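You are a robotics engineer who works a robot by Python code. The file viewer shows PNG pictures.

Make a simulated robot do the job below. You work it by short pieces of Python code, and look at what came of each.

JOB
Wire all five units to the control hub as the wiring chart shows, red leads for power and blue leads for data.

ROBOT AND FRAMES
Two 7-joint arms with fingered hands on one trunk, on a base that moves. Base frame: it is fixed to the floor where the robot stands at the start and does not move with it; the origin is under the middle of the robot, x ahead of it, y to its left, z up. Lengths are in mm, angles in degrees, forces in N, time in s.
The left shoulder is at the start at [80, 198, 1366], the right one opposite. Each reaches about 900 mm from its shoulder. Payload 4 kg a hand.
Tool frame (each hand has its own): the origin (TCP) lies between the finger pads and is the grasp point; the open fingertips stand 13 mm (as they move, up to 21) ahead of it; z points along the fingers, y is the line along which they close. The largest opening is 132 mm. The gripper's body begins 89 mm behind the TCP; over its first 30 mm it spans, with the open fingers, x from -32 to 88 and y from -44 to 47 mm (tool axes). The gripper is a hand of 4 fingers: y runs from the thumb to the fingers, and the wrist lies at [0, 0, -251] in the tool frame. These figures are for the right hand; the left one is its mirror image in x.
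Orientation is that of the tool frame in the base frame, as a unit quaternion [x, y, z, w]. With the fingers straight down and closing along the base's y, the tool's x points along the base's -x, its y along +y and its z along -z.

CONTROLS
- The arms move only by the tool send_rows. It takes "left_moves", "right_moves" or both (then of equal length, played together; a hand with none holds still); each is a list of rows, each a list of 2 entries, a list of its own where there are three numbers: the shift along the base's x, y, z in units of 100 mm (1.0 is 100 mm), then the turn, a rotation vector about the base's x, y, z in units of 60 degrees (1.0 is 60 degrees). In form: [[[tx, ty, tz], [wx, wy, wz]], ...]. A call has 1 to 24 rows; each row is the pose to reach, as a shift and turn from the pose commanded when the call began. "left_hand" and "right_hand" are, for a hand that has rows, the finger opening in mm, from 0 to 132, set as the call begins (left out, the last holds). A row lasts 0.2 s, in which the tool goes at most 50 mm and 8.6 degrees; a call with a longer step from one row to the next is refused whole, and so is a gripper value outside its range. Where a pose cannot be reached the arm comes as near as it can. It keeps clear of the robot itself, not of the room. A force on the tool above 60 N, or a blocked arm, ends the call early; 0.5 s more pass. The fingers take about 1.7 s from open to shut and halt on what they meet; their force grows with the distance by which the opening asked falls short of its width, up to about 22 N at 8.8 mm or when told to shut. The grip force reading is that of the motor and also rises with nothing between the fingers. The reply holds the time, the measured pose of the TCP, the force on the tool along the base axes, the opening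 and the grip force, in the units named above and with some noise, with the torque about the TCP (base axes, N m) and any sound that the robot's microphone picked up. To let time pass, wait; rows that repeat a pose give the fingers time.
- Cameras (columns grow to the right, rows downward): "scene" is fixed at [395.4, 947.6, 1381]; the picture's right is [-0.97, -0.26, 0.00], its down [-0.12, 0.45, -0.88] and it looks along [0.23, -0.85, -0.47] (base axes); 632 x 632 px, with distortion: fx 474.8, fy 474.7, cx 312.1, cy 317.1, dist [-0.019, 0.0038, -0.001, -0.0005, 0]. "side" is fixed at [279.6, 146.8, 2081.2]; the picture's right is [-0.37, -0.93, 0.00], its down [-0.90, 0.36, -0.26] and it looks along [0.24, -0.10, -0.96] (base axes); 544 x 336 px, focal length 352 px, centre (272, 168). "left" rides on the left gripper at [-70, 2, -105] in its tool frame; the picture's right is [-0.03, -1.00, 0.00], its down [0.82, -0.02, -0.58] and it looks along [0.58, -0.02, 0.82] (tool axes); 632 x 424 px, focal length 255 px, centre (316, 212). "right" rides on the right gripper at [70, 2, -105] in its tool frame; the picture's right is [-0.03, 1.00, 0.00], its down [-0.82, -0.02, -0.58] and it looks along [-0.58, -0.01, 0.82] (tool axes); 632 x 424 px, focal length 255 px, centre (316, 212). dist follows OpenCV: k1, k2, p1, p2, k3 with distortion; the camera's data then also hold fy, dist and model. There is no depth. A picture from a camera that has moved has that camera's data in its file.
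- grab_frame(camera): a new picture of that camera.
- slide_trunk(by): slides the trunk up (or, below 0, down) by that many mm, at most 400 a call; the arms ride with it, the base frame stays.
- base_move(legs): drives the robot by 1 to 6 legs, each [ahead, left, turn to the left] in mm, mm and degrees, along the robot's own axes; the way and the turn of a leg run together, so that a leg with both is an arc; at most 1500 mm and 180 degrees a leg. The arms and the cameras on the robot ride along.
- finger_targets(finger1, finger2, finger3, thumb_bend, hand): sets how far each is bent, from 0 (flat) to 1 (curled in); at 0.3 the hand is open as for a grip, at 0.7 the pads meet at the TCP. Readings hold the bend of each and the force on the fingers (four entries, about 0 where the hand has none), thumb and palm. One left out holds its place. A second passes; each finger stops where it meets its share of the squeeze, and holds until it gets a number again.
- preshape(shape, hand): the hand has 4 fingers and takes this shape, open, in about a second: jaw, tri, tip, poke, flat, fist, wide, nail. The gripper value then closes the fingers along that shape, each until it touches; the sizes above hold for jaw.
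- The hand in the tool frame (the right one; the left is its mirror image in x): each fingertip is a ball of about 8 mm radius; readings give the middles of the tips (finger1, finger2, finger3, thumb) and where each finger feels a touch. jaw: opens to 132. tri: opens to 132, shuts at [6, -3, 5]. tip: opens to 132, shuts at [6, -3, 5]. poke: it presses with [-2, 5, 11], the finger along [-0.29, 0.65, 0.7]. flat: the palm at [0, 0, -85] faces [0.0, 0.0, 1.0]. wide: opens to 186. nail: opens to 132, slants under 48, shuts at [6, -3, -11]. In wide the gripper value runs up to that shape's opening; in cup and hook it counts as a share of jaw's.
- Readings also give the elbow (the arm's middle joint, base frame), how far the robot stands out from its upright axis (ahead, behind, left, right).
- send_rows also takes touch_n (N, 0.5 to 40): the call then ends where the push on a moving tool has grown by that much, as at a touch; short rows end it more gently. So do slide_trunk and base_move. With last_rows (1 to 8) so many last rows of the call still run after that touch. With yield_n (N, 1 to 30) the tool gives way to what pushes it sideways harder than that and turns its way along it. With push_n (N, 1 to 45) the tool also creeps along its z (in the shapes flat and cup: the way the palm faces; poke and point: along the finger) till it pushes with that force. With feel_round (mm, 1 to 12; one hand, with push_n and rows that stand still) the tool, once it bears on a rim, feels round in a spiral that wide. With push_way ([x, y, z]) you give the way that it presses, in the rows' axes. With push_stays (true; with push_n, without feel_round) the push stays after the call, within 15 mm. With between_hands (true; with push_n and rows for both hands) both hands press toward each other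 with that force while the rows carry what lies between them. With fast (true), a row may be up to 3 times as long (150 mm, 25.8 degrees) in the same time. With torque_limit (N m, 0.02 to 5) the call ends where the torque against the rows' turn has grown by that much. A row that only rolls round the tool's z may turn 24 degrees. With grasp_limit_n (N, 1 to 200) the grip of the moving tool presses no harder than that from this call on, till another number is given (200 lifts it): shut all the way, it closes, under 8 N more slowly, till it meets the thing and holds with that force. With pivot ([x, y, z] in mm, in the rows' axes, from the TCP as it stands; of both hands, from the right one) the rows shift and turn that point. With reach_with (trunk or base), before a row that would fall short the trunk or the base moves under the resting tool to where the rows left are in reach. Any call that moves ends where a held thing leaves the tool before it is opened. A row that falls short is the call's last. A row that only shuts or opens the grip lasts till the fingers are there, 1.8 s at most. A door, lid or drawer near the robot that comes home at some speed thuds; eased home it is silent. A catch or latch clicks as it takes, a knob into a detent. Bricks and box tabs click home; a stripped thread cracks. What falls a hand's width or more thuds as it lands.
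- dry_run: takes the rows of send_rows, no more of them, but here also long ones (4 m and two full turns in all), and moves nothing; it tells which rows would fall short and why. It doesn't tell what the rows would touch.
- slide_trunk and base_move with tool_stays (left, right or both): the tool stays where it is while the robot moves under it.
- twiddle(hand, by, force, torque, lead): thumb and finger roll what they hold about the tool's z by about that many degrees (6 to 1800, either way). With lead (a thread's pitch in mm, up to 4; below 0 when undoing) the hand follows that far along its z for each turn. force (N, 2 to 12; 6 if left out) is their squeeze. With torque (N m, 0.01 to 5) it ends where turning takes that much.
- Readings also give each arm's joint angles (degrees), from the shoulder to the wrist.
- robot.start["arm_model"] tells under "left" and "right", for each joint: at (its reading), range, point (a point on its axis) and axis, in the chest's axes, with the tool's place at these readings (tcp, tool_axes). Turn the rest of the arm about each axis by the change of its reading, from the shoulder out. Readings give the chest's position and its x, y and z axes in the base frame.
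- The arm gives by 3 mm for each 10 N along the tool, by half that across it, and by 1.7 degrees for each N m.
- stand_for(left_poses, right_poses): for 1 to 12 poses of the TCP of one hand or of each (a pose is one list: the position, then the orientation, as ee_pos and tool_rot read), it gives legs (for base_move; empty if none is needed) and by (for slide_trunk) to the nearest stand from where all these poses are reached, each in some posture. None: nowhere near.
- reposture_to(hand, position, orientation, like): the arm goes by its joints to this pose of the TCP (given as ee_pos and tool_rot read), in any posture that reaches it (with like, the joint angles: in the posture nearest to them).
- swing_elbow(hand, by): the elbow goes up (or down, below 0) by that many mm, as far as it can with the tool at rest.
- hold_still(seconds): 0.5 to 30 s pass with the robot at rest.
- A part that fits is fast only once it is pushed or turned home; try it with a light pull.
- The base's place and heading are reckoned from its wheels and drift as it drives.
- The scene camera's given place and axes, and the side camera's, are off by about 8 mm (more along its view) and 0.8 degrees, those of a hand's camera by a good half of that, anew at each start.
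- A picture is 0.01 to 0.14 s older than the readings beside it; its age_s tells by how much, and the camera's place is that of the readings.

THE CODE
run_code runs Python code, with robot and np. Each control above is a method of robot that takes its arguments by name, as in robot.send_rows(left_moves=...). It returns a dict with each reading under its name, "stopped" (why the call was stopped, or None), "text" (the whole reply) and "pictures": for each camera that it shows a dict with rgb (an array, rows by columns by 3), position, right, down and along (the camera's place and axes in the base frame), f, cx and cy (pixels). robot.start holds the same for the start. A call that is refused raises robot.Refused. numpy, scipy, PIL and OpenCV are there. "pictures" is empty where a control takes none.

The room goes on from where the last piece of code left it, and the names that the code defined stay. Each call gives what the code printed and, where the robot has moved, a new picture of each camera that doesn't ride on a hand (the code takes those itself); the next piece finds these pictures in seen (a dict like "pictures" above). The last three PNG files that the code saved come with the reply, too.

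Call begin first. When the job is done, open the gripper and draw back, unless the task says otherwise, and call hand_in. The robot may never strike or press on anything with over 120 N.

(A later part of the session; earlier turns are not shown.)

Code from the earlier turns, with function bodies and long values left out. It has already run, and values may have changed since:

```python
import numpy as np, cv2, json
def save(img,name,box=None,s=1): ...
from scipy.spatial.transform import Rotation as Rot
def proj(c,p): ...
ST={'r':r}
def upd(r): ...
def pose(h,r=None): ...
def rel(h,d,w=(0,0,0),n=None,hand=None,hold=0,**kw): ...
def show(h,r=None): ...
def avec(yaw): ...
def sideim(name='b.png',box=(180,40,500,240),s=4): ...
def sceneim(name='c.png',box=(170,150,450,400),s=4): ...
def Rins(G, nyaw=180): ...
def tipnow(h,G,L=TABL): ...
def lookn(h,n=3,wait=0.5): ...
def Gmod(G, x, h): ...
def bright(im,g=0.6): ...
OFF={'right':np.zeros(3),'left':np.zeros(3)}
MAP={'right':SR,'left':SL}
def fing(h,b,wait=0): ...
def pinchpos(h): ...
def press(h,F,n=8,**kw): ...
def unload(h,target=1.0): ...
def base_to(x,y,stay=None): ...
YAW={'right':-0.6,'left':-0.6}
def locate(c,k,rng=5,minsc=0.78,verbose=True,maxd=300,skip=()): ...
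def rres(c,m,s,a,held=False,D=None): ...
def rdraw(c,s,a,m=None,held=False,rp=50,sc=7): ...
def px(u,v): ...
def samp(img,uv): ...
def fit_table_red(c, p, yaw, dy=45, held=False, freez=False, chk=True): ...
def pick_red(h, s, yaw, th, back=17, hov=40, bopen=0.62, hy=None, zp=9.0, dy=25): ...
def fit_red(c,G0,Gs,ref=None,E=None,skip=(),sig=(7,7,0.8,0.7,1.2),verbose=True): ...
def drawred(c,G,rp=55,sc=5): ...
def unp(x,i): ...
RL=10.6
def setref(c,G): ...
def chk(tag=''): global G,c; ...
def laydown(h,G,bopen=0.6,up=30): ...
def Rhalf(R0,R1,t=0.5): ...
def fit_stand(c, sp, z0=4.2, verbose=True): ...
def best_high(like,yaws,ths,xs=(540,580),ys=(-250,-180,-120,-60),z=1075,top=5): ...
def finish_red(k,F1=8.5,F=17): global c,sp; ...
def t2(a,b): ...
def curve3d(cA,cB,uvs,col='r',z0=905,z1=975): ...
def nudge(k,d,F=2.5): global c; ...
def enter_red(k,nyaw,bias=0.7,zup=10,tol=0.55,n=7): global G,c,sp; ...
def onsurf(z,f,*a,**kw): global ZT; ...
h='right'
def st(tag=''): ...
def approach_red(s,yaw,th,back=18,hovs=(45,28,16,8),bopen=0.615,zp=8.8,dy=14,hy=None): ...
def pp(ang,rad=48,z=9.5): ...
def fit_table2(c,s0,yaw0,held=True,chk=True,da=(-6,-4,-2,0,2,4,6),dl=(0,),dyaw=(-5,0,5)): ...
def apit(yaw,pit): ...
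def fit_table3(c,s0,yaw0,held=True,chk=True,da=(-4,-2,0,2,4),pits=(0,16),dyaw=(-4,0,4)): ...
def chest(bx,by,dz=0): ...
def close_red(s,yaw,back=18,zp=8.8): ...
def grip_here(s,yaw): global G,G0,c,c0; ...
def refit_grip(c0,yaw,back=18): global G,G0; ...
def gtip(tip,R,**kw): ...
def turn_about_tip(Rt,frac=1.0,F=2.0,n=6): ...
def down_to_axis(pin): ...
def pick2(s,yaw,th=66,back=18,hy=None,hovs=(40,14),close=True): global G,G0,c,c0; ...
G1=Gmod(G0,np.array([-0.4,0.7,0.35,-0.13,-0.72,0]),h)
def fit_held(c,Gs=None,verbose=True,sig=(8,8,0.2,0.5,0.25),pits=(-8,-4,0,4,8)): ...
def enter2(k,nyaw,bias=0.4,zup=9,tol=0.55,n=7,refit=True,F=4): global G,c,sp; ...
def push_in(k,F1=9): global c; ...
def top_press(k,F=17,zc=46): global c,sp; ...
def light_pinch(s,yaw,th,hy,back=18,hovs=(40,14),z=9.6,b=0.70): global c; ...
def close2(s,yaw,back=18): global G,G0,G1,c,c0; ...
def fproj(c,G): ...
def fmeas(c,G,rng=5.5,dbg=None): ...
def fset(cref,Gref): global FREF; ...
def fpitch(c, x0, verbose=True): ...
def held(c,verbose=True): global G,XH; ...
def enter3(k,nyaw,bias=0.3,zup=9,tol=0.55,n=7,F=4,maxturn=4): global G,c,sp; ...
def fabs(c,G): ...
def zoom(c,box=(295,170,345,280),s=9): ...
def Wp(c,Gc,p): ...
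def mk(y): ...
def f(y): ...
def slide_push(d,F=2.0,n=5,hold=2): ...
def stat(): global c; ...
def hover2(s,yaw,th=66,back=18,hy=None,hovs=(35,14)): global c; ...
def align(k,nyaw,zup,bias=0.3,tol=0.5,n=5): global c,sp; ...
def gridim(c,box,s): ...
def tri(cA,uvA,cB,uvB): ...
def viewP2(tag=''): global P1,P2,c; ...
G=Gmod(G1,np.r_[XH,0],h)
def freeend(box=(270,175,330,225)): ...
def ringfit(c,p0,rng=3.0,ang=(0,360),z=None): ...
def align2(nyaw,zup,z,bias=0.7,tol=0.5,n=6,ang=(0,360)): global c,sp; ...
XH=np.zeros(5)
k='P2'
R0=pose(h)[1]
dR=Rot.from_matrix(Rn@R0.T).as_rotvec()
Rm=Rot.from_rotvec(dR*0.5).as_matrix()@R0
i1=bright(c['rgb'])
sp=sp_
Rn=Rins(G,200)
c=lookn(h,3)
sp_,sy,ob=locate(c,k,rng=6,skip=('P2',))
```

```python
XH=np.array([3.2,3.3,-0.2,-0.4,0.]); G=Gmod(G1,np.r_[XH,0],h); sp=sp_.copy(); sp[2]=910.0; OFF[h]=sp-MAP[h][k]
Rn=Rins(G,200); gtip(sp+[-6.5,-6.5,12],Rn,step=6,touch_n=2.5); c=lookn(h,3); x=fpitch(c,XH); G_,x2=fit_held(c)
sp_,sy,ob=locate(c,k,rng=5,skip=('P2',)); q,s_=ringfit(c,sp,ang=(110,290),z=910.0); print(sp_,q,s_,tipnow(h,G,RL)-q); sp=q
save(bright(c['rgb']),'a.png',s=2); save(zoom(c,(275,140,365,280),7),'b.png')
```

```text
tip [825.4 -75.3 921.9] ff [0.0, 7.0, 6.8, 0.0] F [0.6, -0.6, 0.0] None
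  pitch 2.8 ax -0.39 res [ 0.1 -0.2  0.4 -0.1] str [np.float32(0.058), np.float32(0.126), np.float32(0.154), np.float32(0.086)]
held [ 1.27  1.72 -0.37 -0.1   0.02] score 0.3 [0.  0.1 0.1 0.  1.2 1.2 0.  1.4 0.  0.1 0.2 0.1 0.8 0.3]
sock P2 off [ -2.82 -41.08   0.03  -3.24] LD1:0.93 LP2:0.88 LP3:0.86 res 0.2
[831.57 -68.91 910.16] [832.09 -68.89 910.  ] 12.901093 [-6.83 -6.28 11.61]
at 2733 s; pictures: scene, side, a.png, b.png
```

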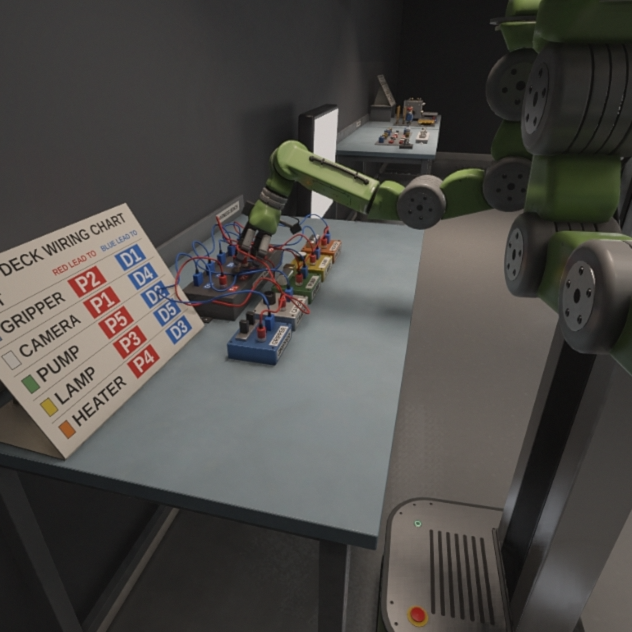

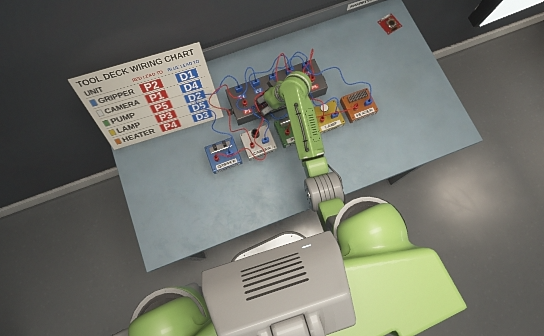

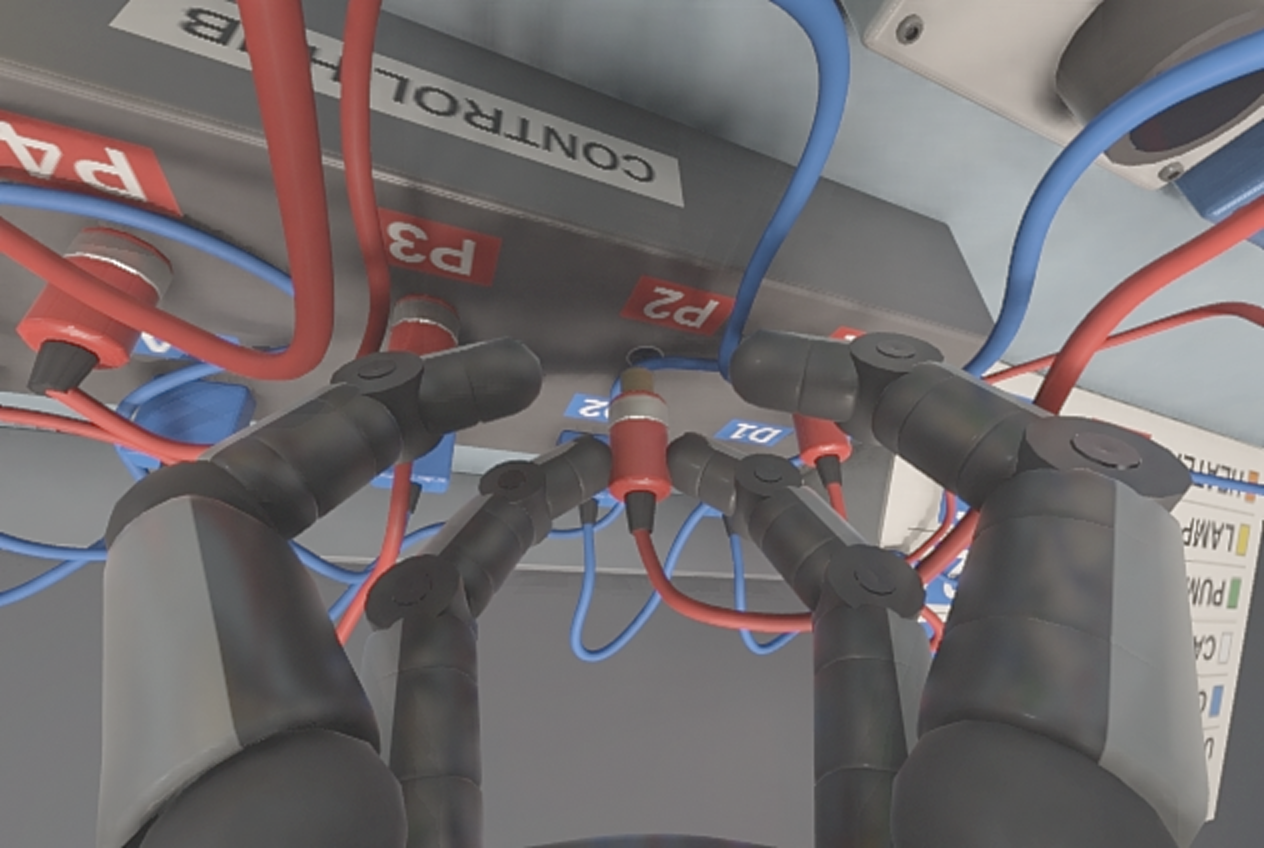

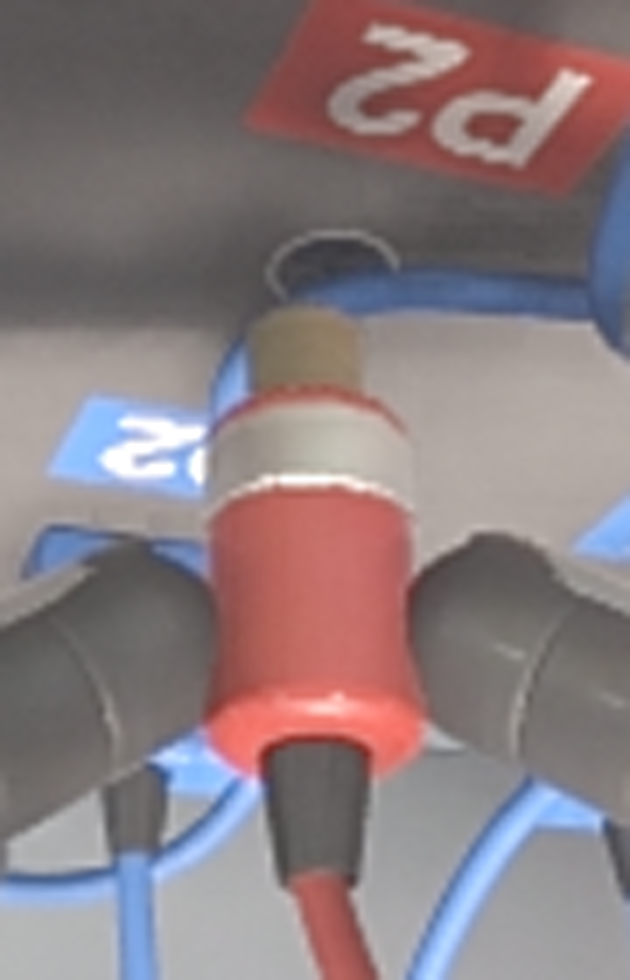

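```python
XH[0]=2.6; XH[1]=2.6; XH[3]=-0.25; G=Gmod(G1,np.r_[XH,0],h)
rel(h,[-1,-1,-6],n=3,touch_n=1.5); c=lookn(h,2); i0=zoom(c,(275,140,365,280),6); print(tipnow(h,G,RL)-sp)
r=rel(h,[0,0,-7.5],n=10,touch_n=1.0); r=upd(robot.hold_still(seconds=0.5)); print(tipnow(h,G,RL)-sp,r[h+'_mean force'],r[h+'_finger forces'])
c=lookn(h,3); save(np.hstack([i0,zoom(c,(275,140,365,280),6)]),'b.png'); save(bright(c['rgb']),'a.png',s=1.5)
```

```text
[-9.01 -4.98  5.33]
STOPPED stopped in row 10 (right hand): the force on the tool changed by as much as was asked; the commanded pose now lies on the row's line, as far along as the tool got
[-7.91 -5.58  0.03] [-0.1, 0.27, 0.44] [0.0, 7.2, 7.0, 0.1, 0.0, 0.1]
at 2738 s; pictures: scene, side, b.png, a.png
```

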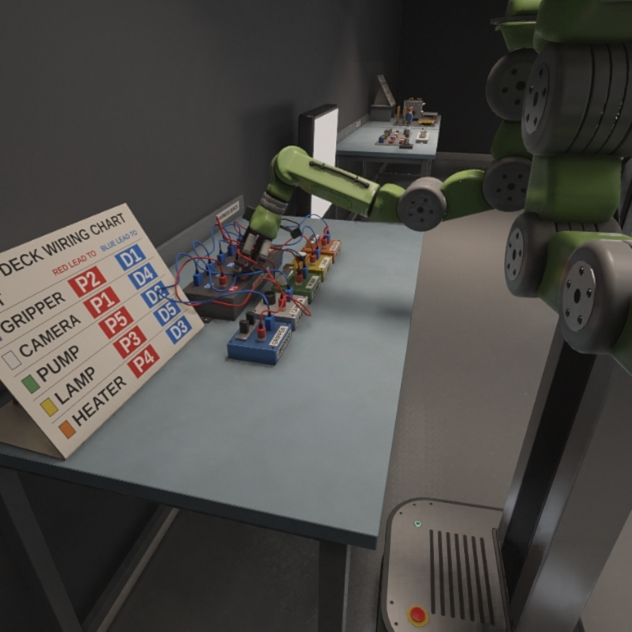

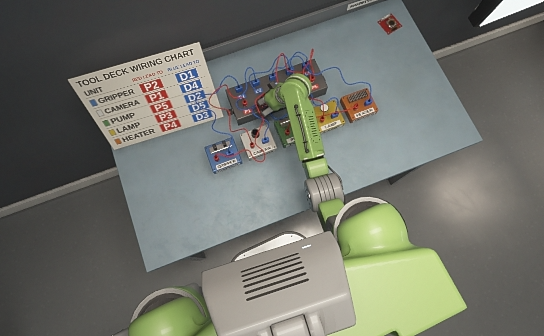

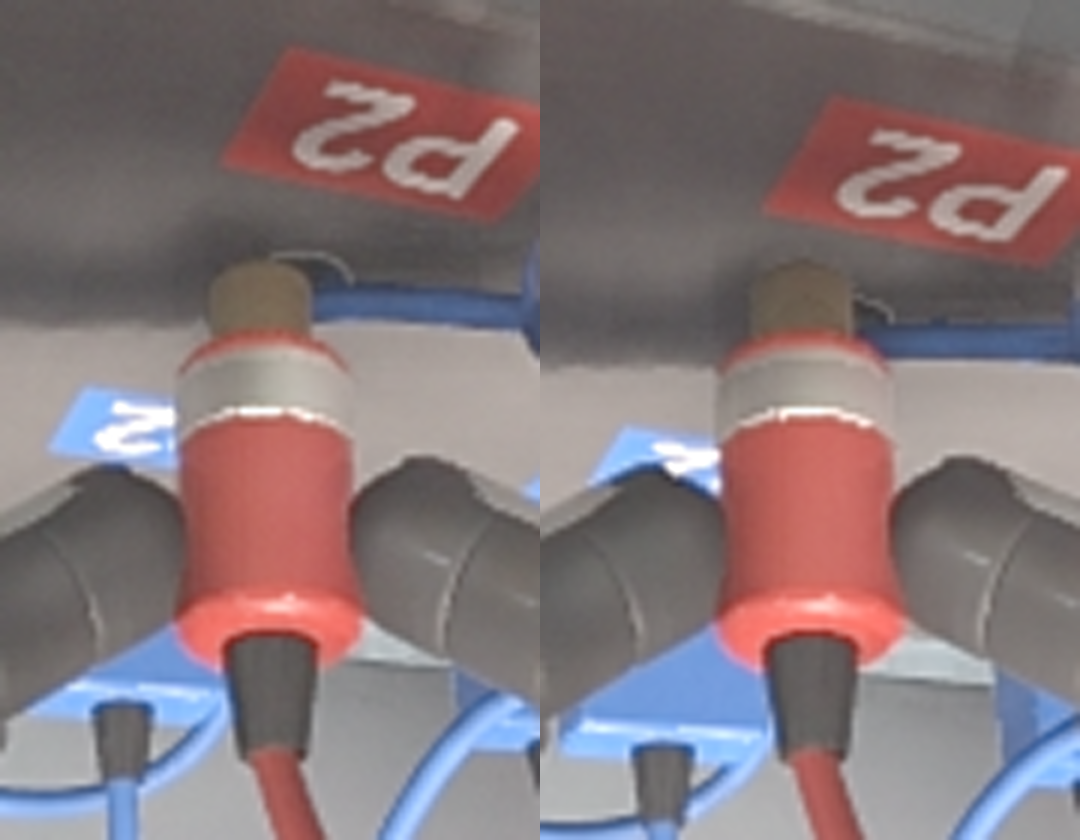

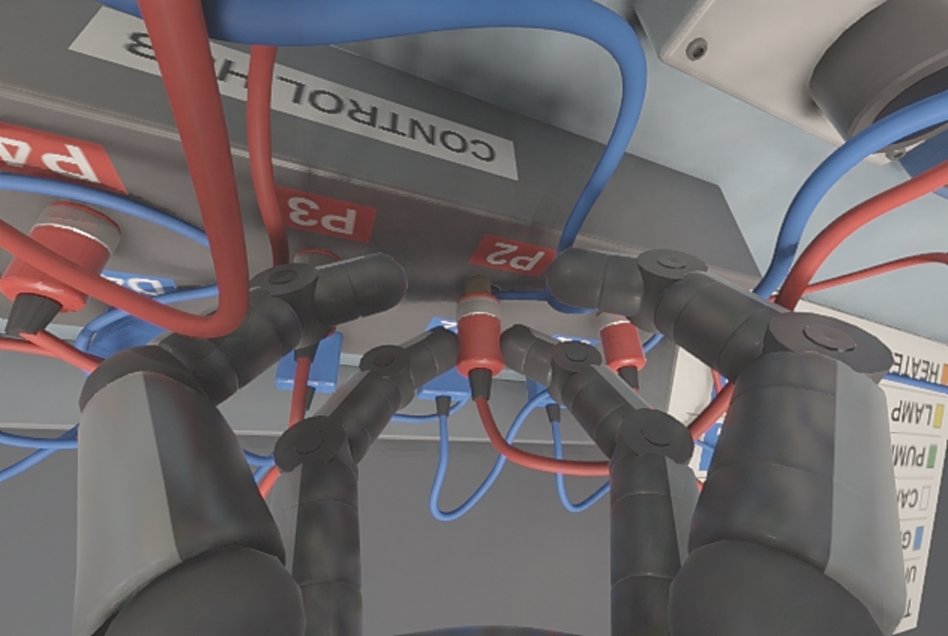

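```python
rel(h,[0,0,1.4],n=2); upd(robot.hold_still(seconds=0.5)); e=tipnow(h,G,RL)-sp; print(e,ST['r'][h+'_mean force'])
ims=[]
for fr in (0.6,1.0):
    e=tipnow(h,G,RL)-sp-0.8*avec(200); rel(h,[-e[0]*fr,-e[1]*fr,0],n=5); c=lookn(h,3); r=ST['r']; print(tipnow(h,G,RL)-sp,r[h+'_mean force']); ims.append(zoom(c,(285,160,355,280),7))
x=fpitch(c,XH); q,s_=ringfit(c,sp,ang=(130,270),z=910.0,rng=2); print(q,s_,tipnow(h,G,RL)-q)
save(np.hstack(ims),'b.png')
```

```text
[-8.01 -5.48  1.73] [-0.33, -0.11, 0.16]
[-4.31 -1.68  1.03] [-0.32, 0.09, -0.11]
[-1.01 -2.18  0.23] [-0.25, -0.22, 0.15]
  pitch 2.7 ax -0.38 res [ 0.1 -0.1  0.5 -0.1] str [np.float32(0.015), np.float32(0.14), np.float32(0.157), np.float32(0.085)]
[833.69 -71.39 910.  ] -0.09934183 [-2.61  0.32  0.23]
at 2744 s; pictures: scene, side, b.png
```

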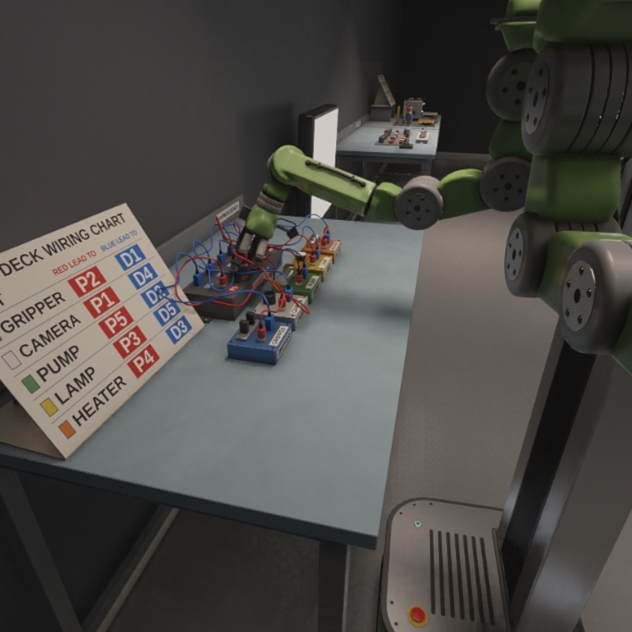

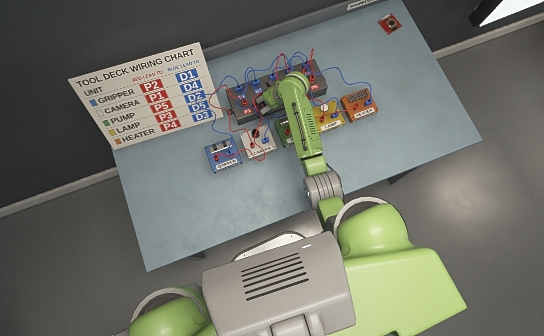

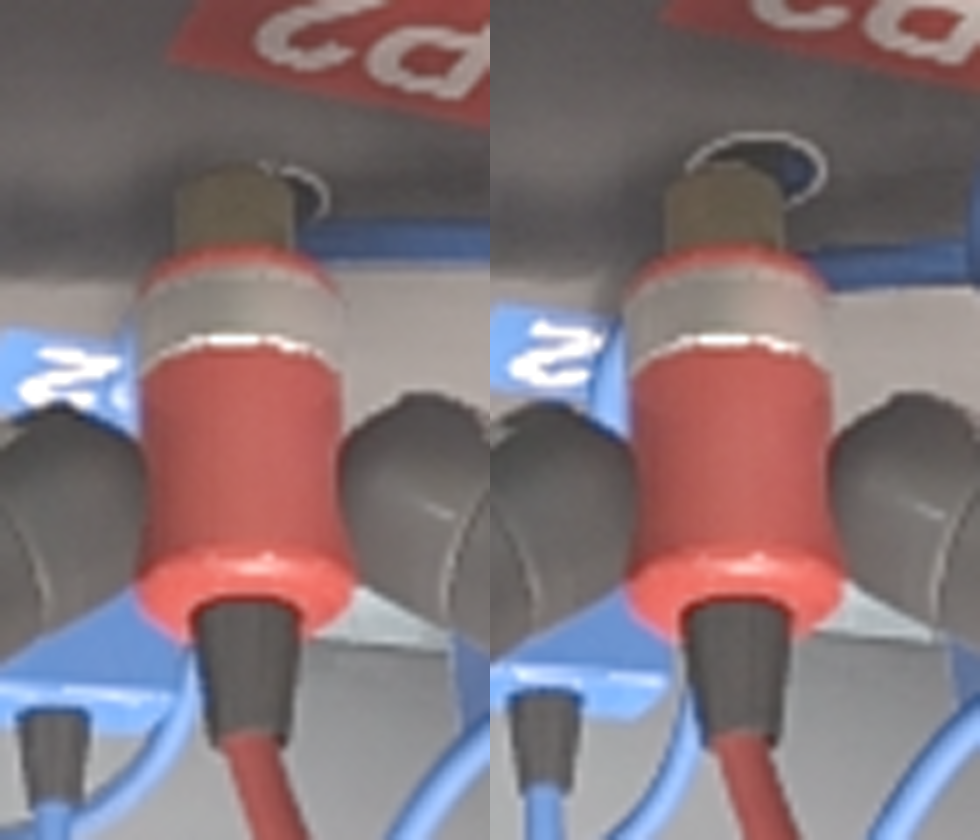

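```python
def ov(c,q,box=(285,160,355,230),s=10):
    im=zoom(c,box,s).copy(); t=np.radians(np.arange(0,360,10)); U=np.c_[np.cos(t),np.sin(t),0*t]
    P_=lambda X:((proj(c,X)-box[:2]+.5)*s).astype(np.int32)
    for p in P_(q+5.9*U): cv2.circle(im,tuple(int(v) for v in p),1,(255,255,0),-1)
    tp=c['tp']+c['tR']@(G[0]+G[1][:,0]*(RL-0.7)); Rp=c['tR']@G[1]
    for p in P_(tp+4.7*(np.outer(np.cos(t),Rp[:,1])+np.outer(np.sin(t),Rp[:,2]))): cv2.circle(im,tuple(int(v) for v in p),1,(0,255,0),-1)
    return im
c=lookn(h,3); q,s_=ringfit(c,sp,ang=(100,250),z=910.0,rng=5); print(sp,q,s_,tipnow(h,G,RL)-q, c['tp']-pose(h)[0])
sp_,sy,ob=locate(c,k,rng=6,skip=('P2',)); print(sp_)
save(np.hstack([ov(c,sp),ov(c,q)]),'a.png'); show(h)
```

```text
[832.09 -68.89 910.  ] [828.69 -68.89 910.  ] 23.137949 [ 2.39 -2.18  0.23] [0. 0. 0.]
sock P2 off [ -4.63 -40.14  -1.37  -3.14] LD1:0.90 LP3:0.86 res 0.5
[829.76 -67.97 908.76]
right [812.8, -78.2, 936.0] F [-0.8, 0.1, -0.1] open 39.1 ff [0.0, 7.1, 7.0, 0.0, 0.0, 0.1] q [9.2, -3.5, 61.6, 48.2, 44.8, -99.9, -86.8] elb [408.4, -73.2, 1112.1] ['stops so far: 1']
at 2744 s; pictures: scene, side, a.png
```

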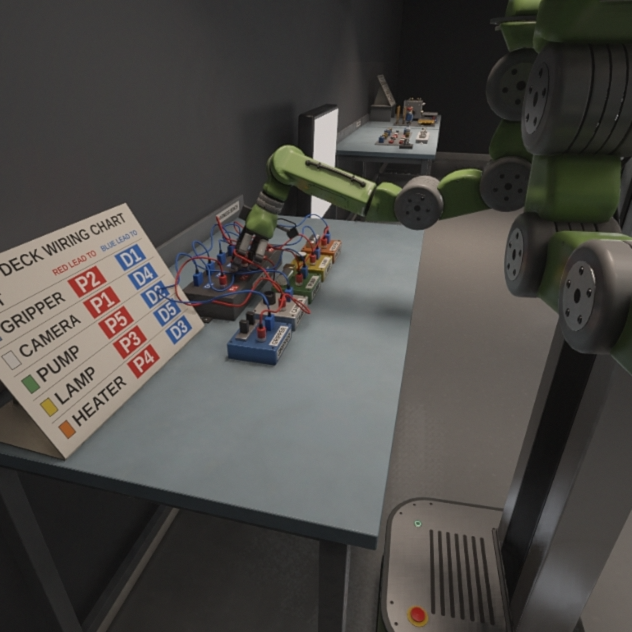

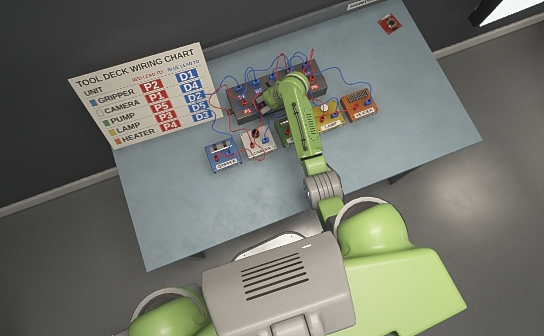

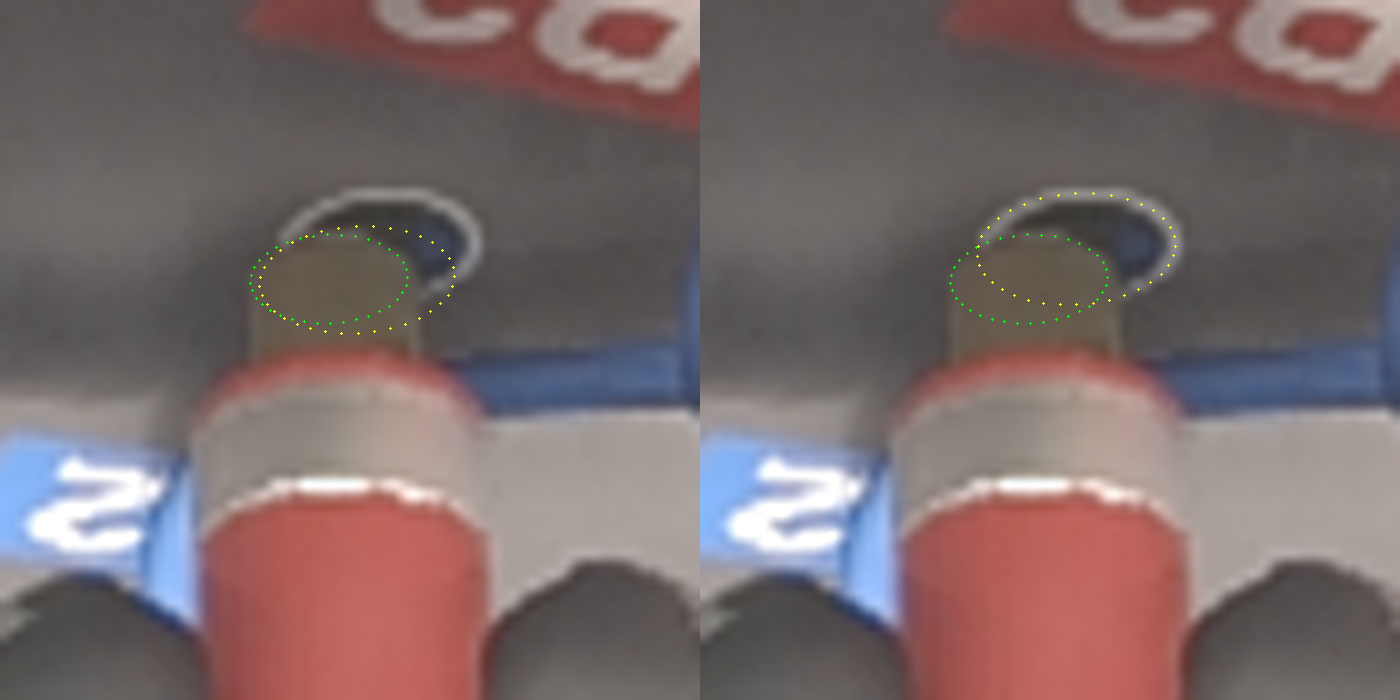

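```python
ims=[]; q=np.array([830,-68.4,908.8])
for it in range(7):
    t=tipnow(h,G,RL); q,s_=ringfit(c,q,ang=(110,290),z=t[2]-1.4,rng=3); e=t-q-0.2*avec(200); print(e.round(1),round(s_,1),q.round(1),ST['r'][h+'_mean force'])
    if np.linalg.norm(e[:2])<0.55 or s_<6 or it==6: break
    rel(h,[-0.75*e[0],-0.75*e[1],0],n=3); c=lookn(h,3)
save(ov(c,q),'a.png')
```

```text
[ 1.1 -2.9  1.4] 20.7 [830.2 -68.1 908.8] [-0.24, 0.15, -0.19]
[-0.2 -0.4  1.4] 15.3 [831.6 -68.1 910.3] [0.11, -0.25, -0.73]
at 2746 s; pictures: scene, side, a.png
```

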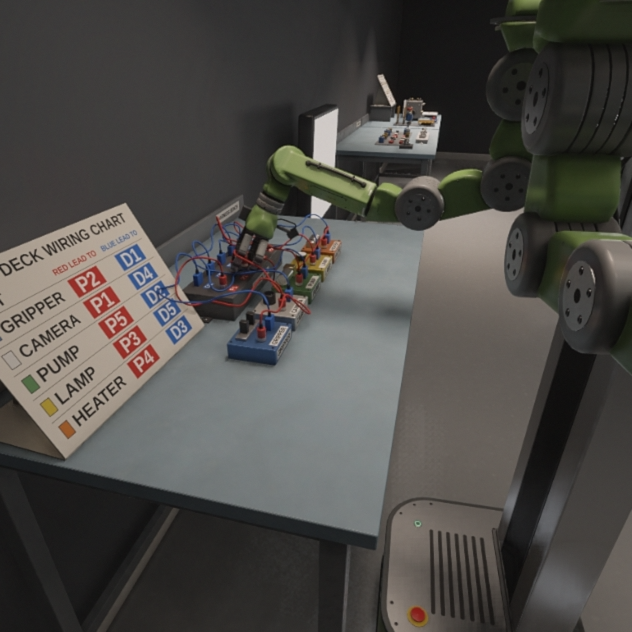

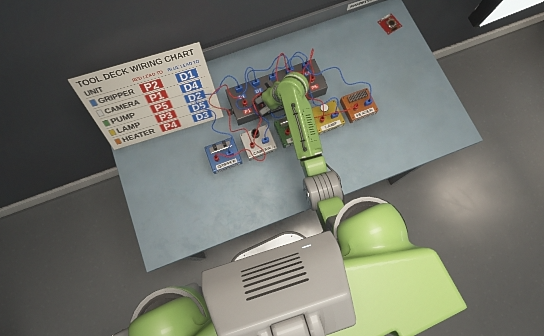

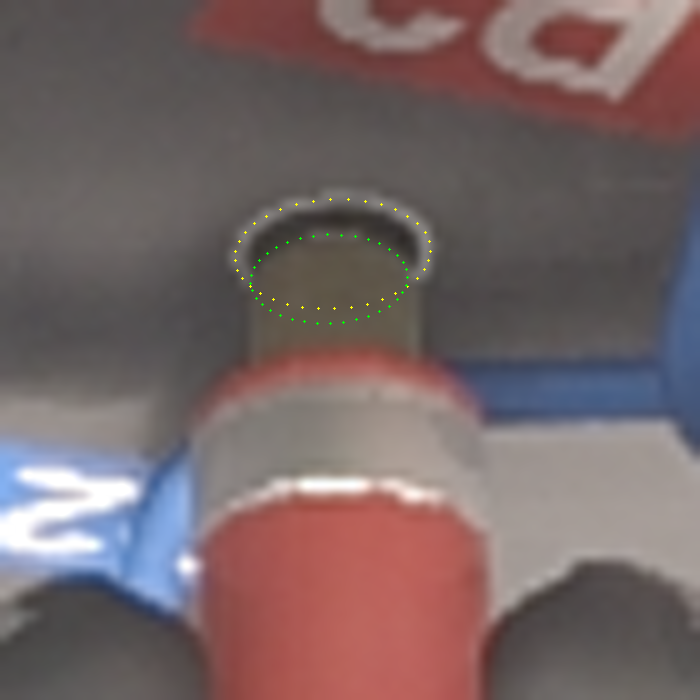

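```python
sp=np.array([q[0],q[1],910.0])
press(h,3.5,n=8); i0=stat(); print(tipnow(h,G,RL)-sp); save(np.hstack([zoom(c,(285,160,355,230),10)]),'a.png'); save(i0,'b.png')
```

```text
press 3.5 None ['stops so far: 1']
pinch [-1.8 -2.1 26.4] [0.0, 7.4, 7.2, 0.0] [-0.13, 0.06, 2.67] [[-17.7, 14.5, 4.0], [-18.6, -14.9, 4.0]]
[-0.63 -1.05 -3.09]
at 2748 s; pictures: scene, side, a.png, b.png
```

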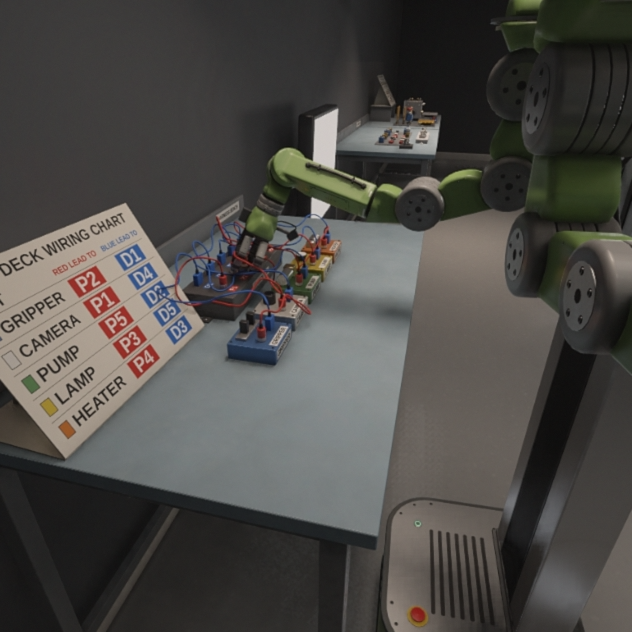

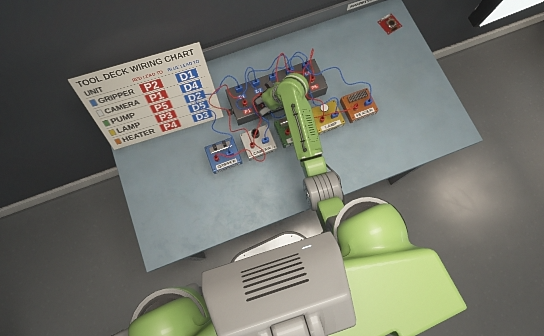

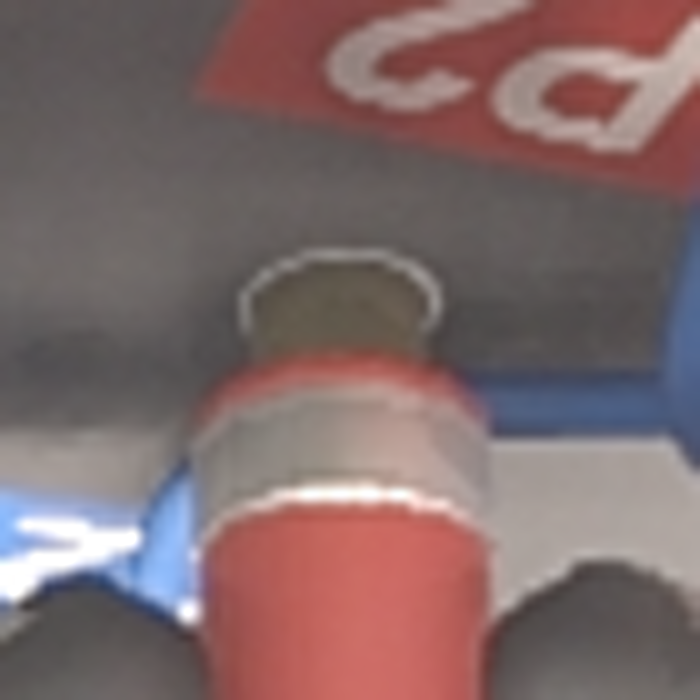

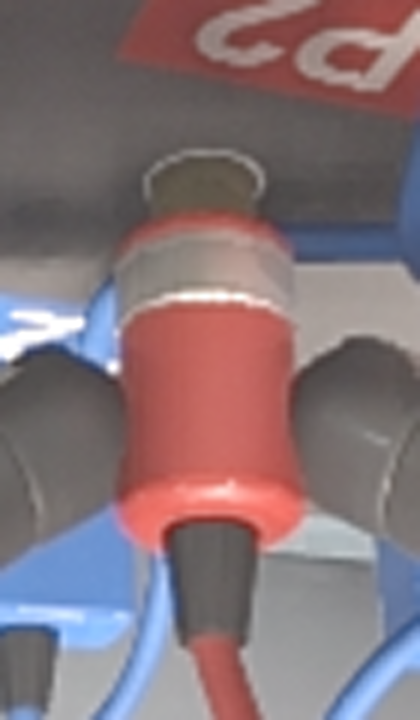

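```python
c=lookn(h,5); q,s_=ringfit(c,sp,ang=(120,280),z=tipnow(h,G,RL)[2]+3.1,rng=3); print(q,s_)
box=(270,170,400,290); s=8; im=zoom(c,box,s).copy()
t=np.radians(np.arange(0,360,6)); U=np.c_[np.cos(t),np.sin(t),0*t]
for r_,z_,col in ((6.85,3,(255,255,0)),(10,3,(0,255,0))):
    for p in ((proj(c,q+r_*U+[0,0,z_])-box[:2]+.5)*s).astype(int): cv2.circle(im,(int(p[0]),int(p[1])),1,col,-1)
for v in range(180,290,10):
    cv2.putText(im,str(v),(2,int((v-box[1]+.5)*s)+4),0,0.45,(255,255,0),1)
for u in range(280,400,10): cv2.putText(im,str(u),(int((u-box[0]+.5)*s)-12,12),0,0.45,(255,255,0),1)
save(im,'a.png'); save(bright(c['rgb']),'b.png',s=2)
```

```text
[830.4  -68.9  910.01] 19.418734
at 2748 s; pictures: scene, side, a.png, b.png
```

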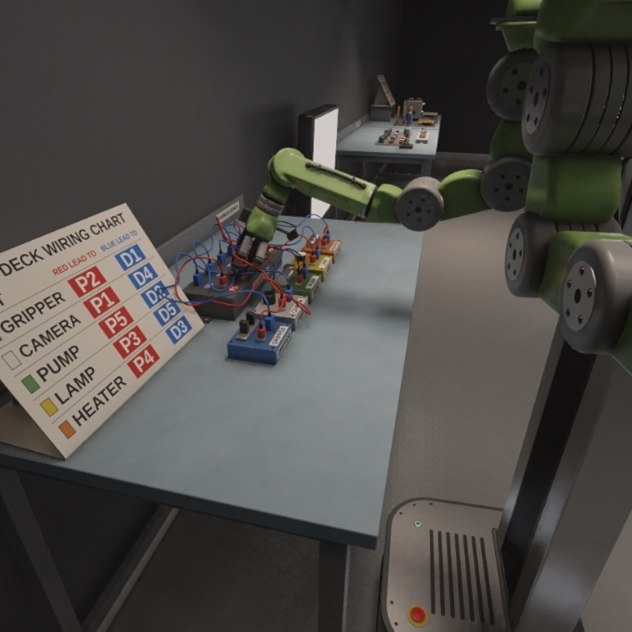

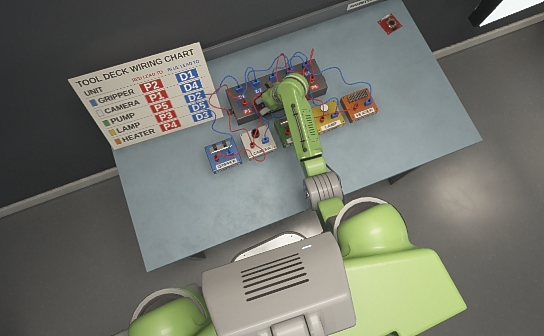

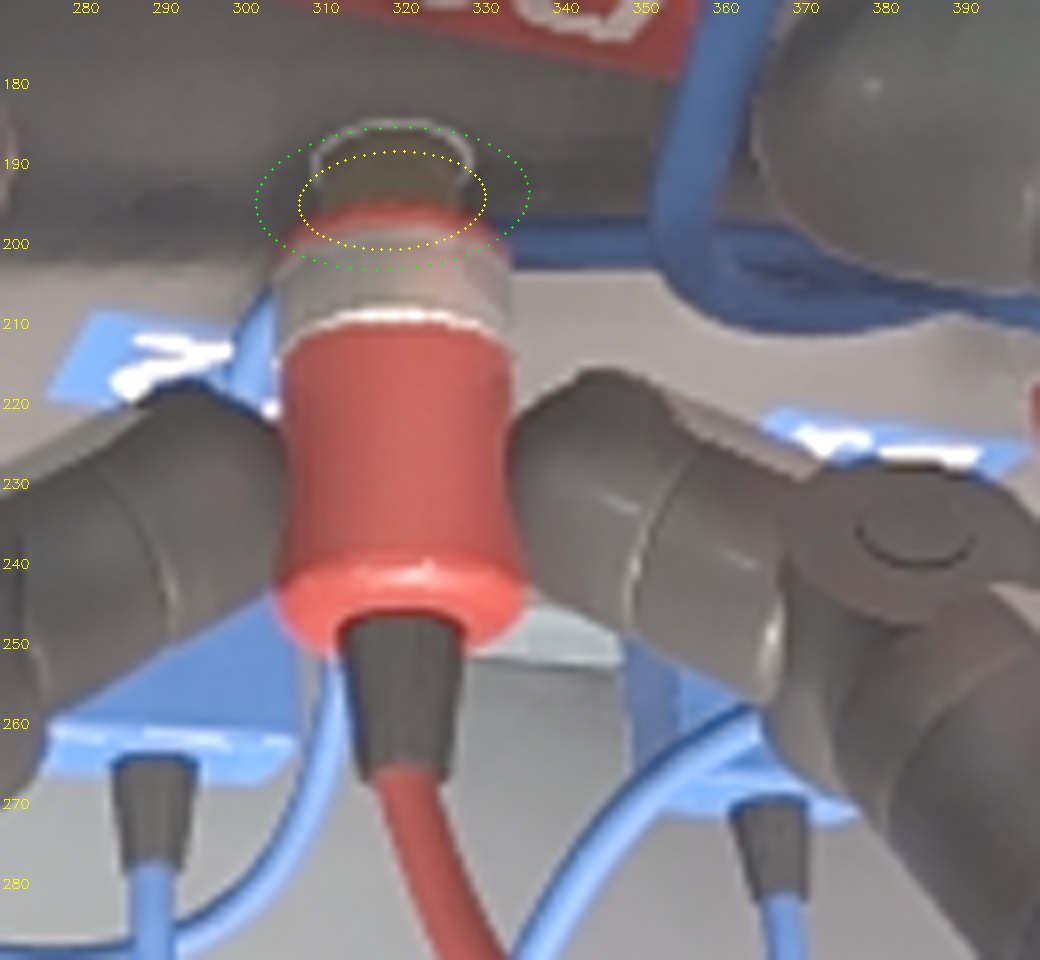

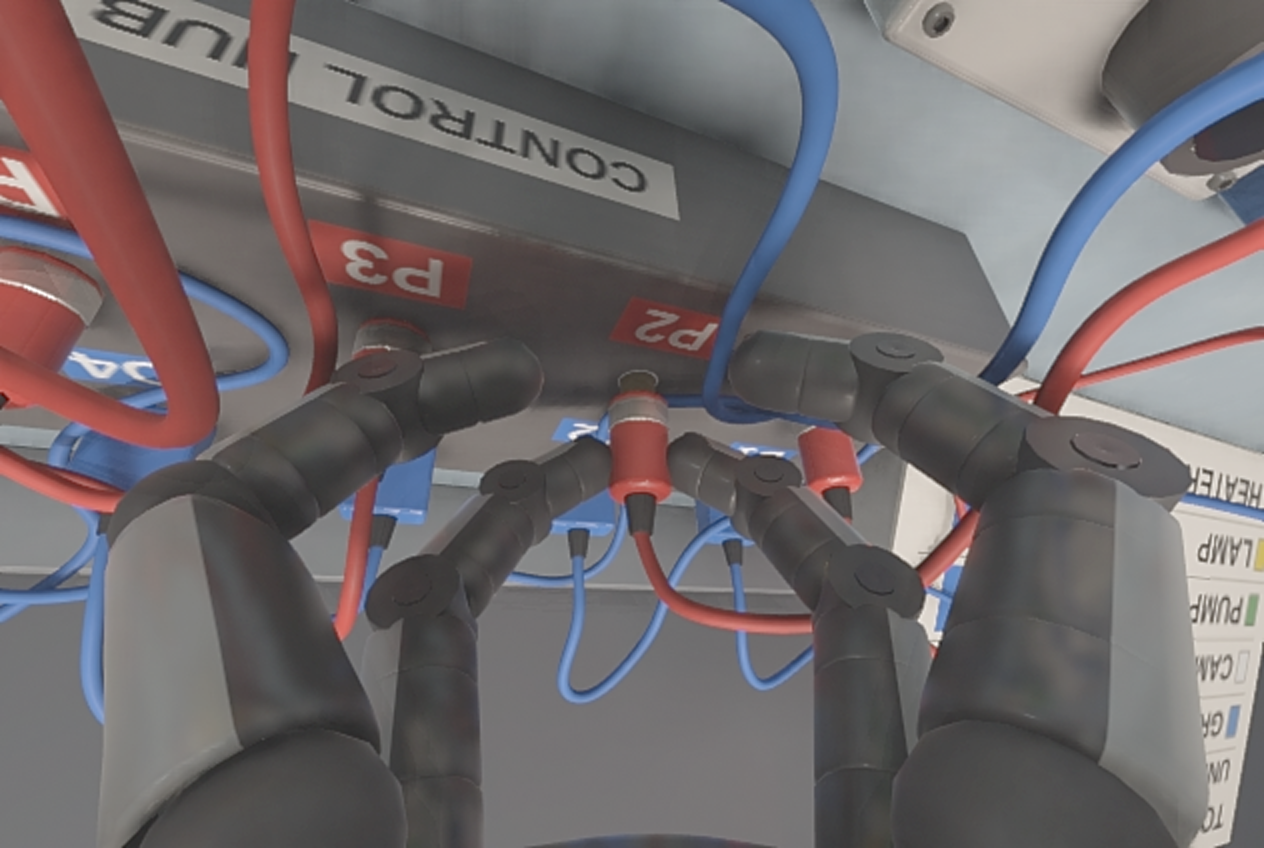

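```python
sp=q.copy(); ims=[]
for F in (7,9.5):
    press(h,F,n=8); ims.append(stat())
unload(h); fing(h,0.665); fing(h,0.62,0.5); ims.append(stat())
save(np.hstack(ims),'a.png'); save(bright(c['rgb']),'b.png',s=1.5); sceneim('c.png',(190,215,300,320),8)
```

```text
press 7 None ['stops so far: 1']
pinch [-0.1 -0.9 22.4] [0.1, 8.7, 8.1, 0.0] [-0.69, 0.54, 6.66] [[-17.7, 14.5, 4.0], [-18.6, -14.9, 4.0]]
  press 9.5 None ['stops so far: 1']
pinch [-0.6  0.  20.9] [0.0, 9.7, 8.8, 0.0] [-0.57, -0.26, 9.44] [[-17.7, 14.5, 4.0], [-18.1, -12.4, 3.8]]
pinch [-0.3  0.  22.8] [0.0, 0.0, 0.1, 0.0] [0.05, -0.01, -0.08] [[-17.6, 20.8, 5.6], [-17.9, -20.8, 4.8]]
at 2758 s; pictures: scene, side, a.png, b.png, c.png
```

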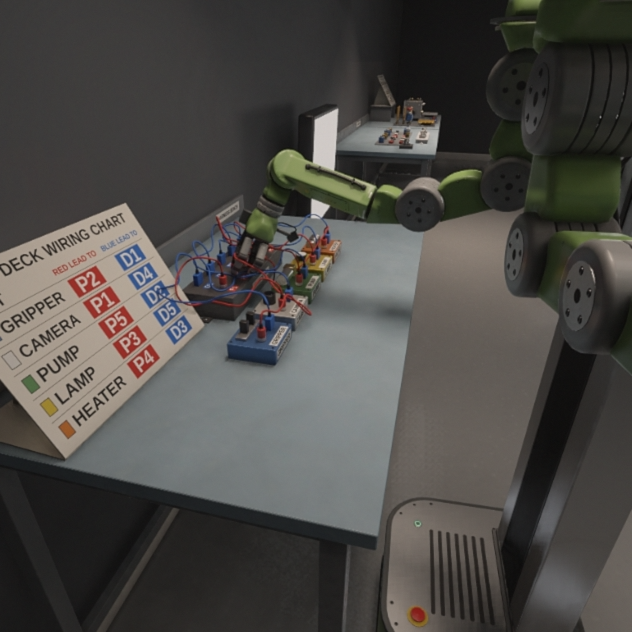

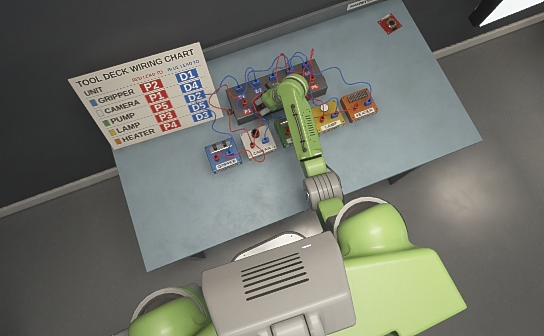

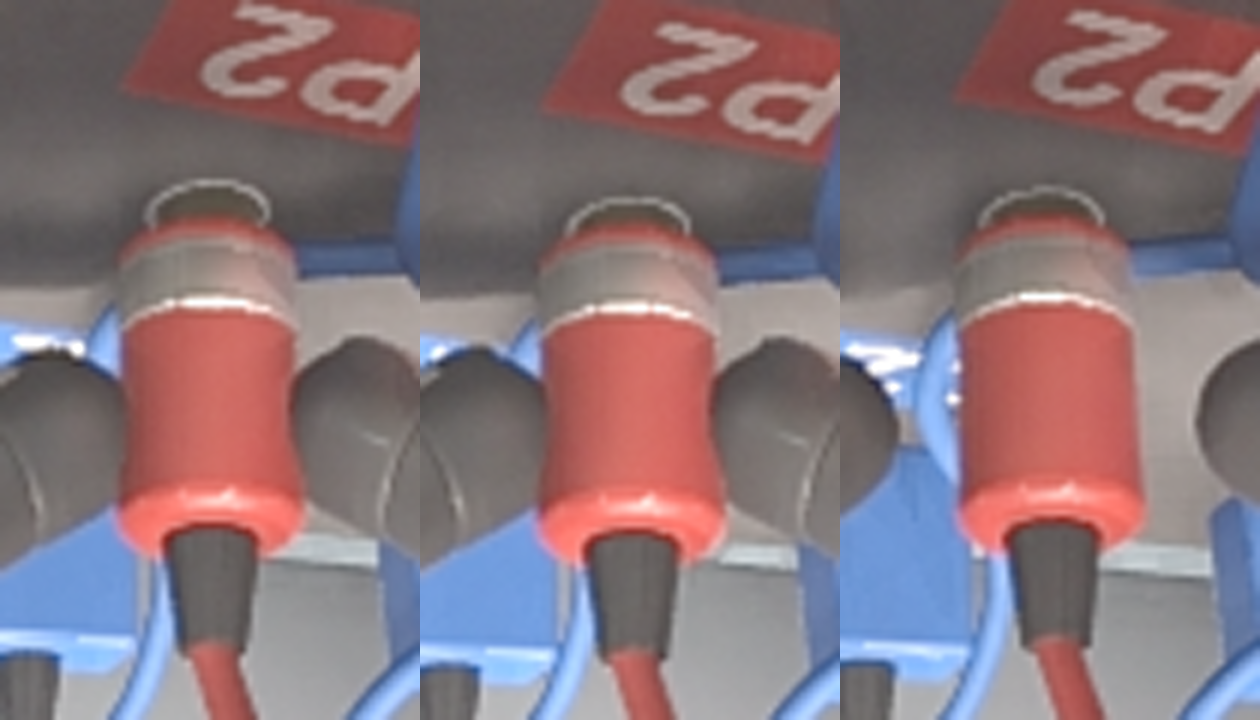

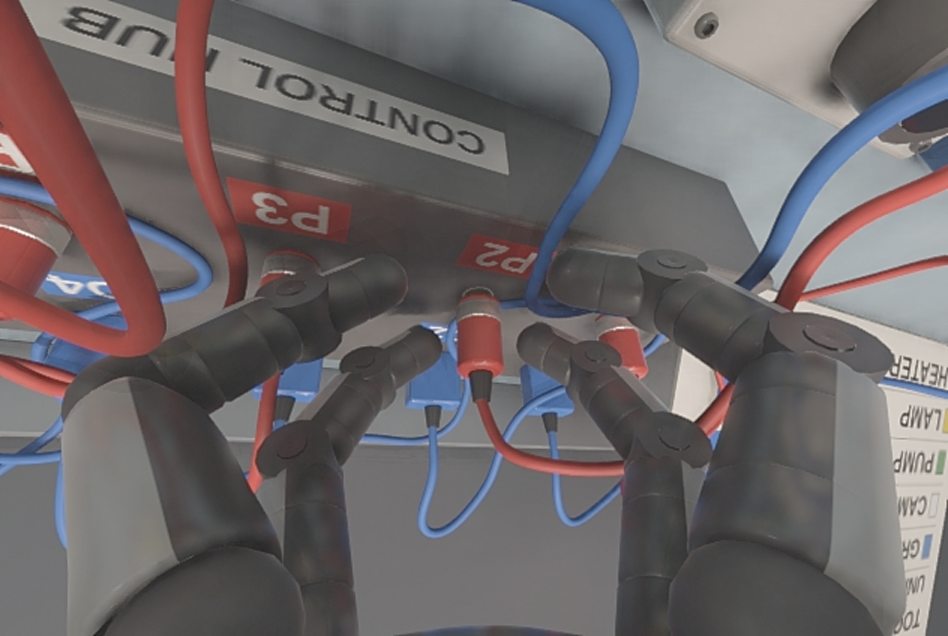

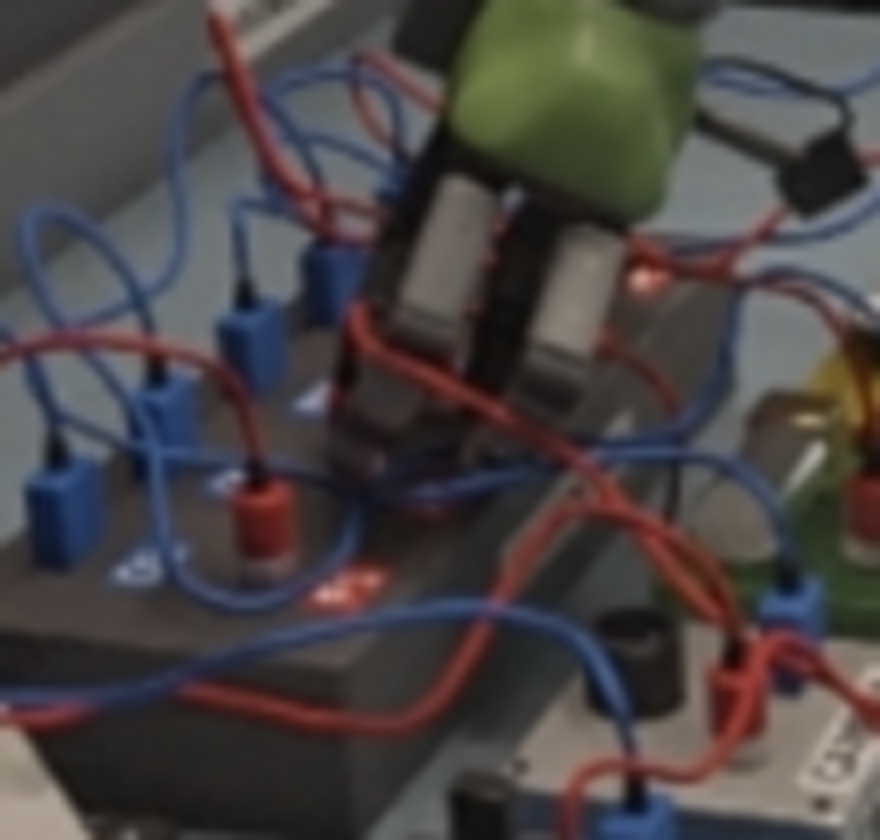

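```python
print(OFF,sp,k)
stat()
```

```text
{'right': array([ -3.3 , -40.55,  -0.14]), 'left': array([0., 0., 0.])} [830.4  -68.9  910.01] P2
pinch [-0.3  0.  22.8] [0.0, 0.1, 0.0, 0.1] [0.25, -0.32, 0.15] [[-17.6, 20.8, 5.6], [-17.9, -20.8, 4.8]]
at 2759 s; pictures: scene, side
```

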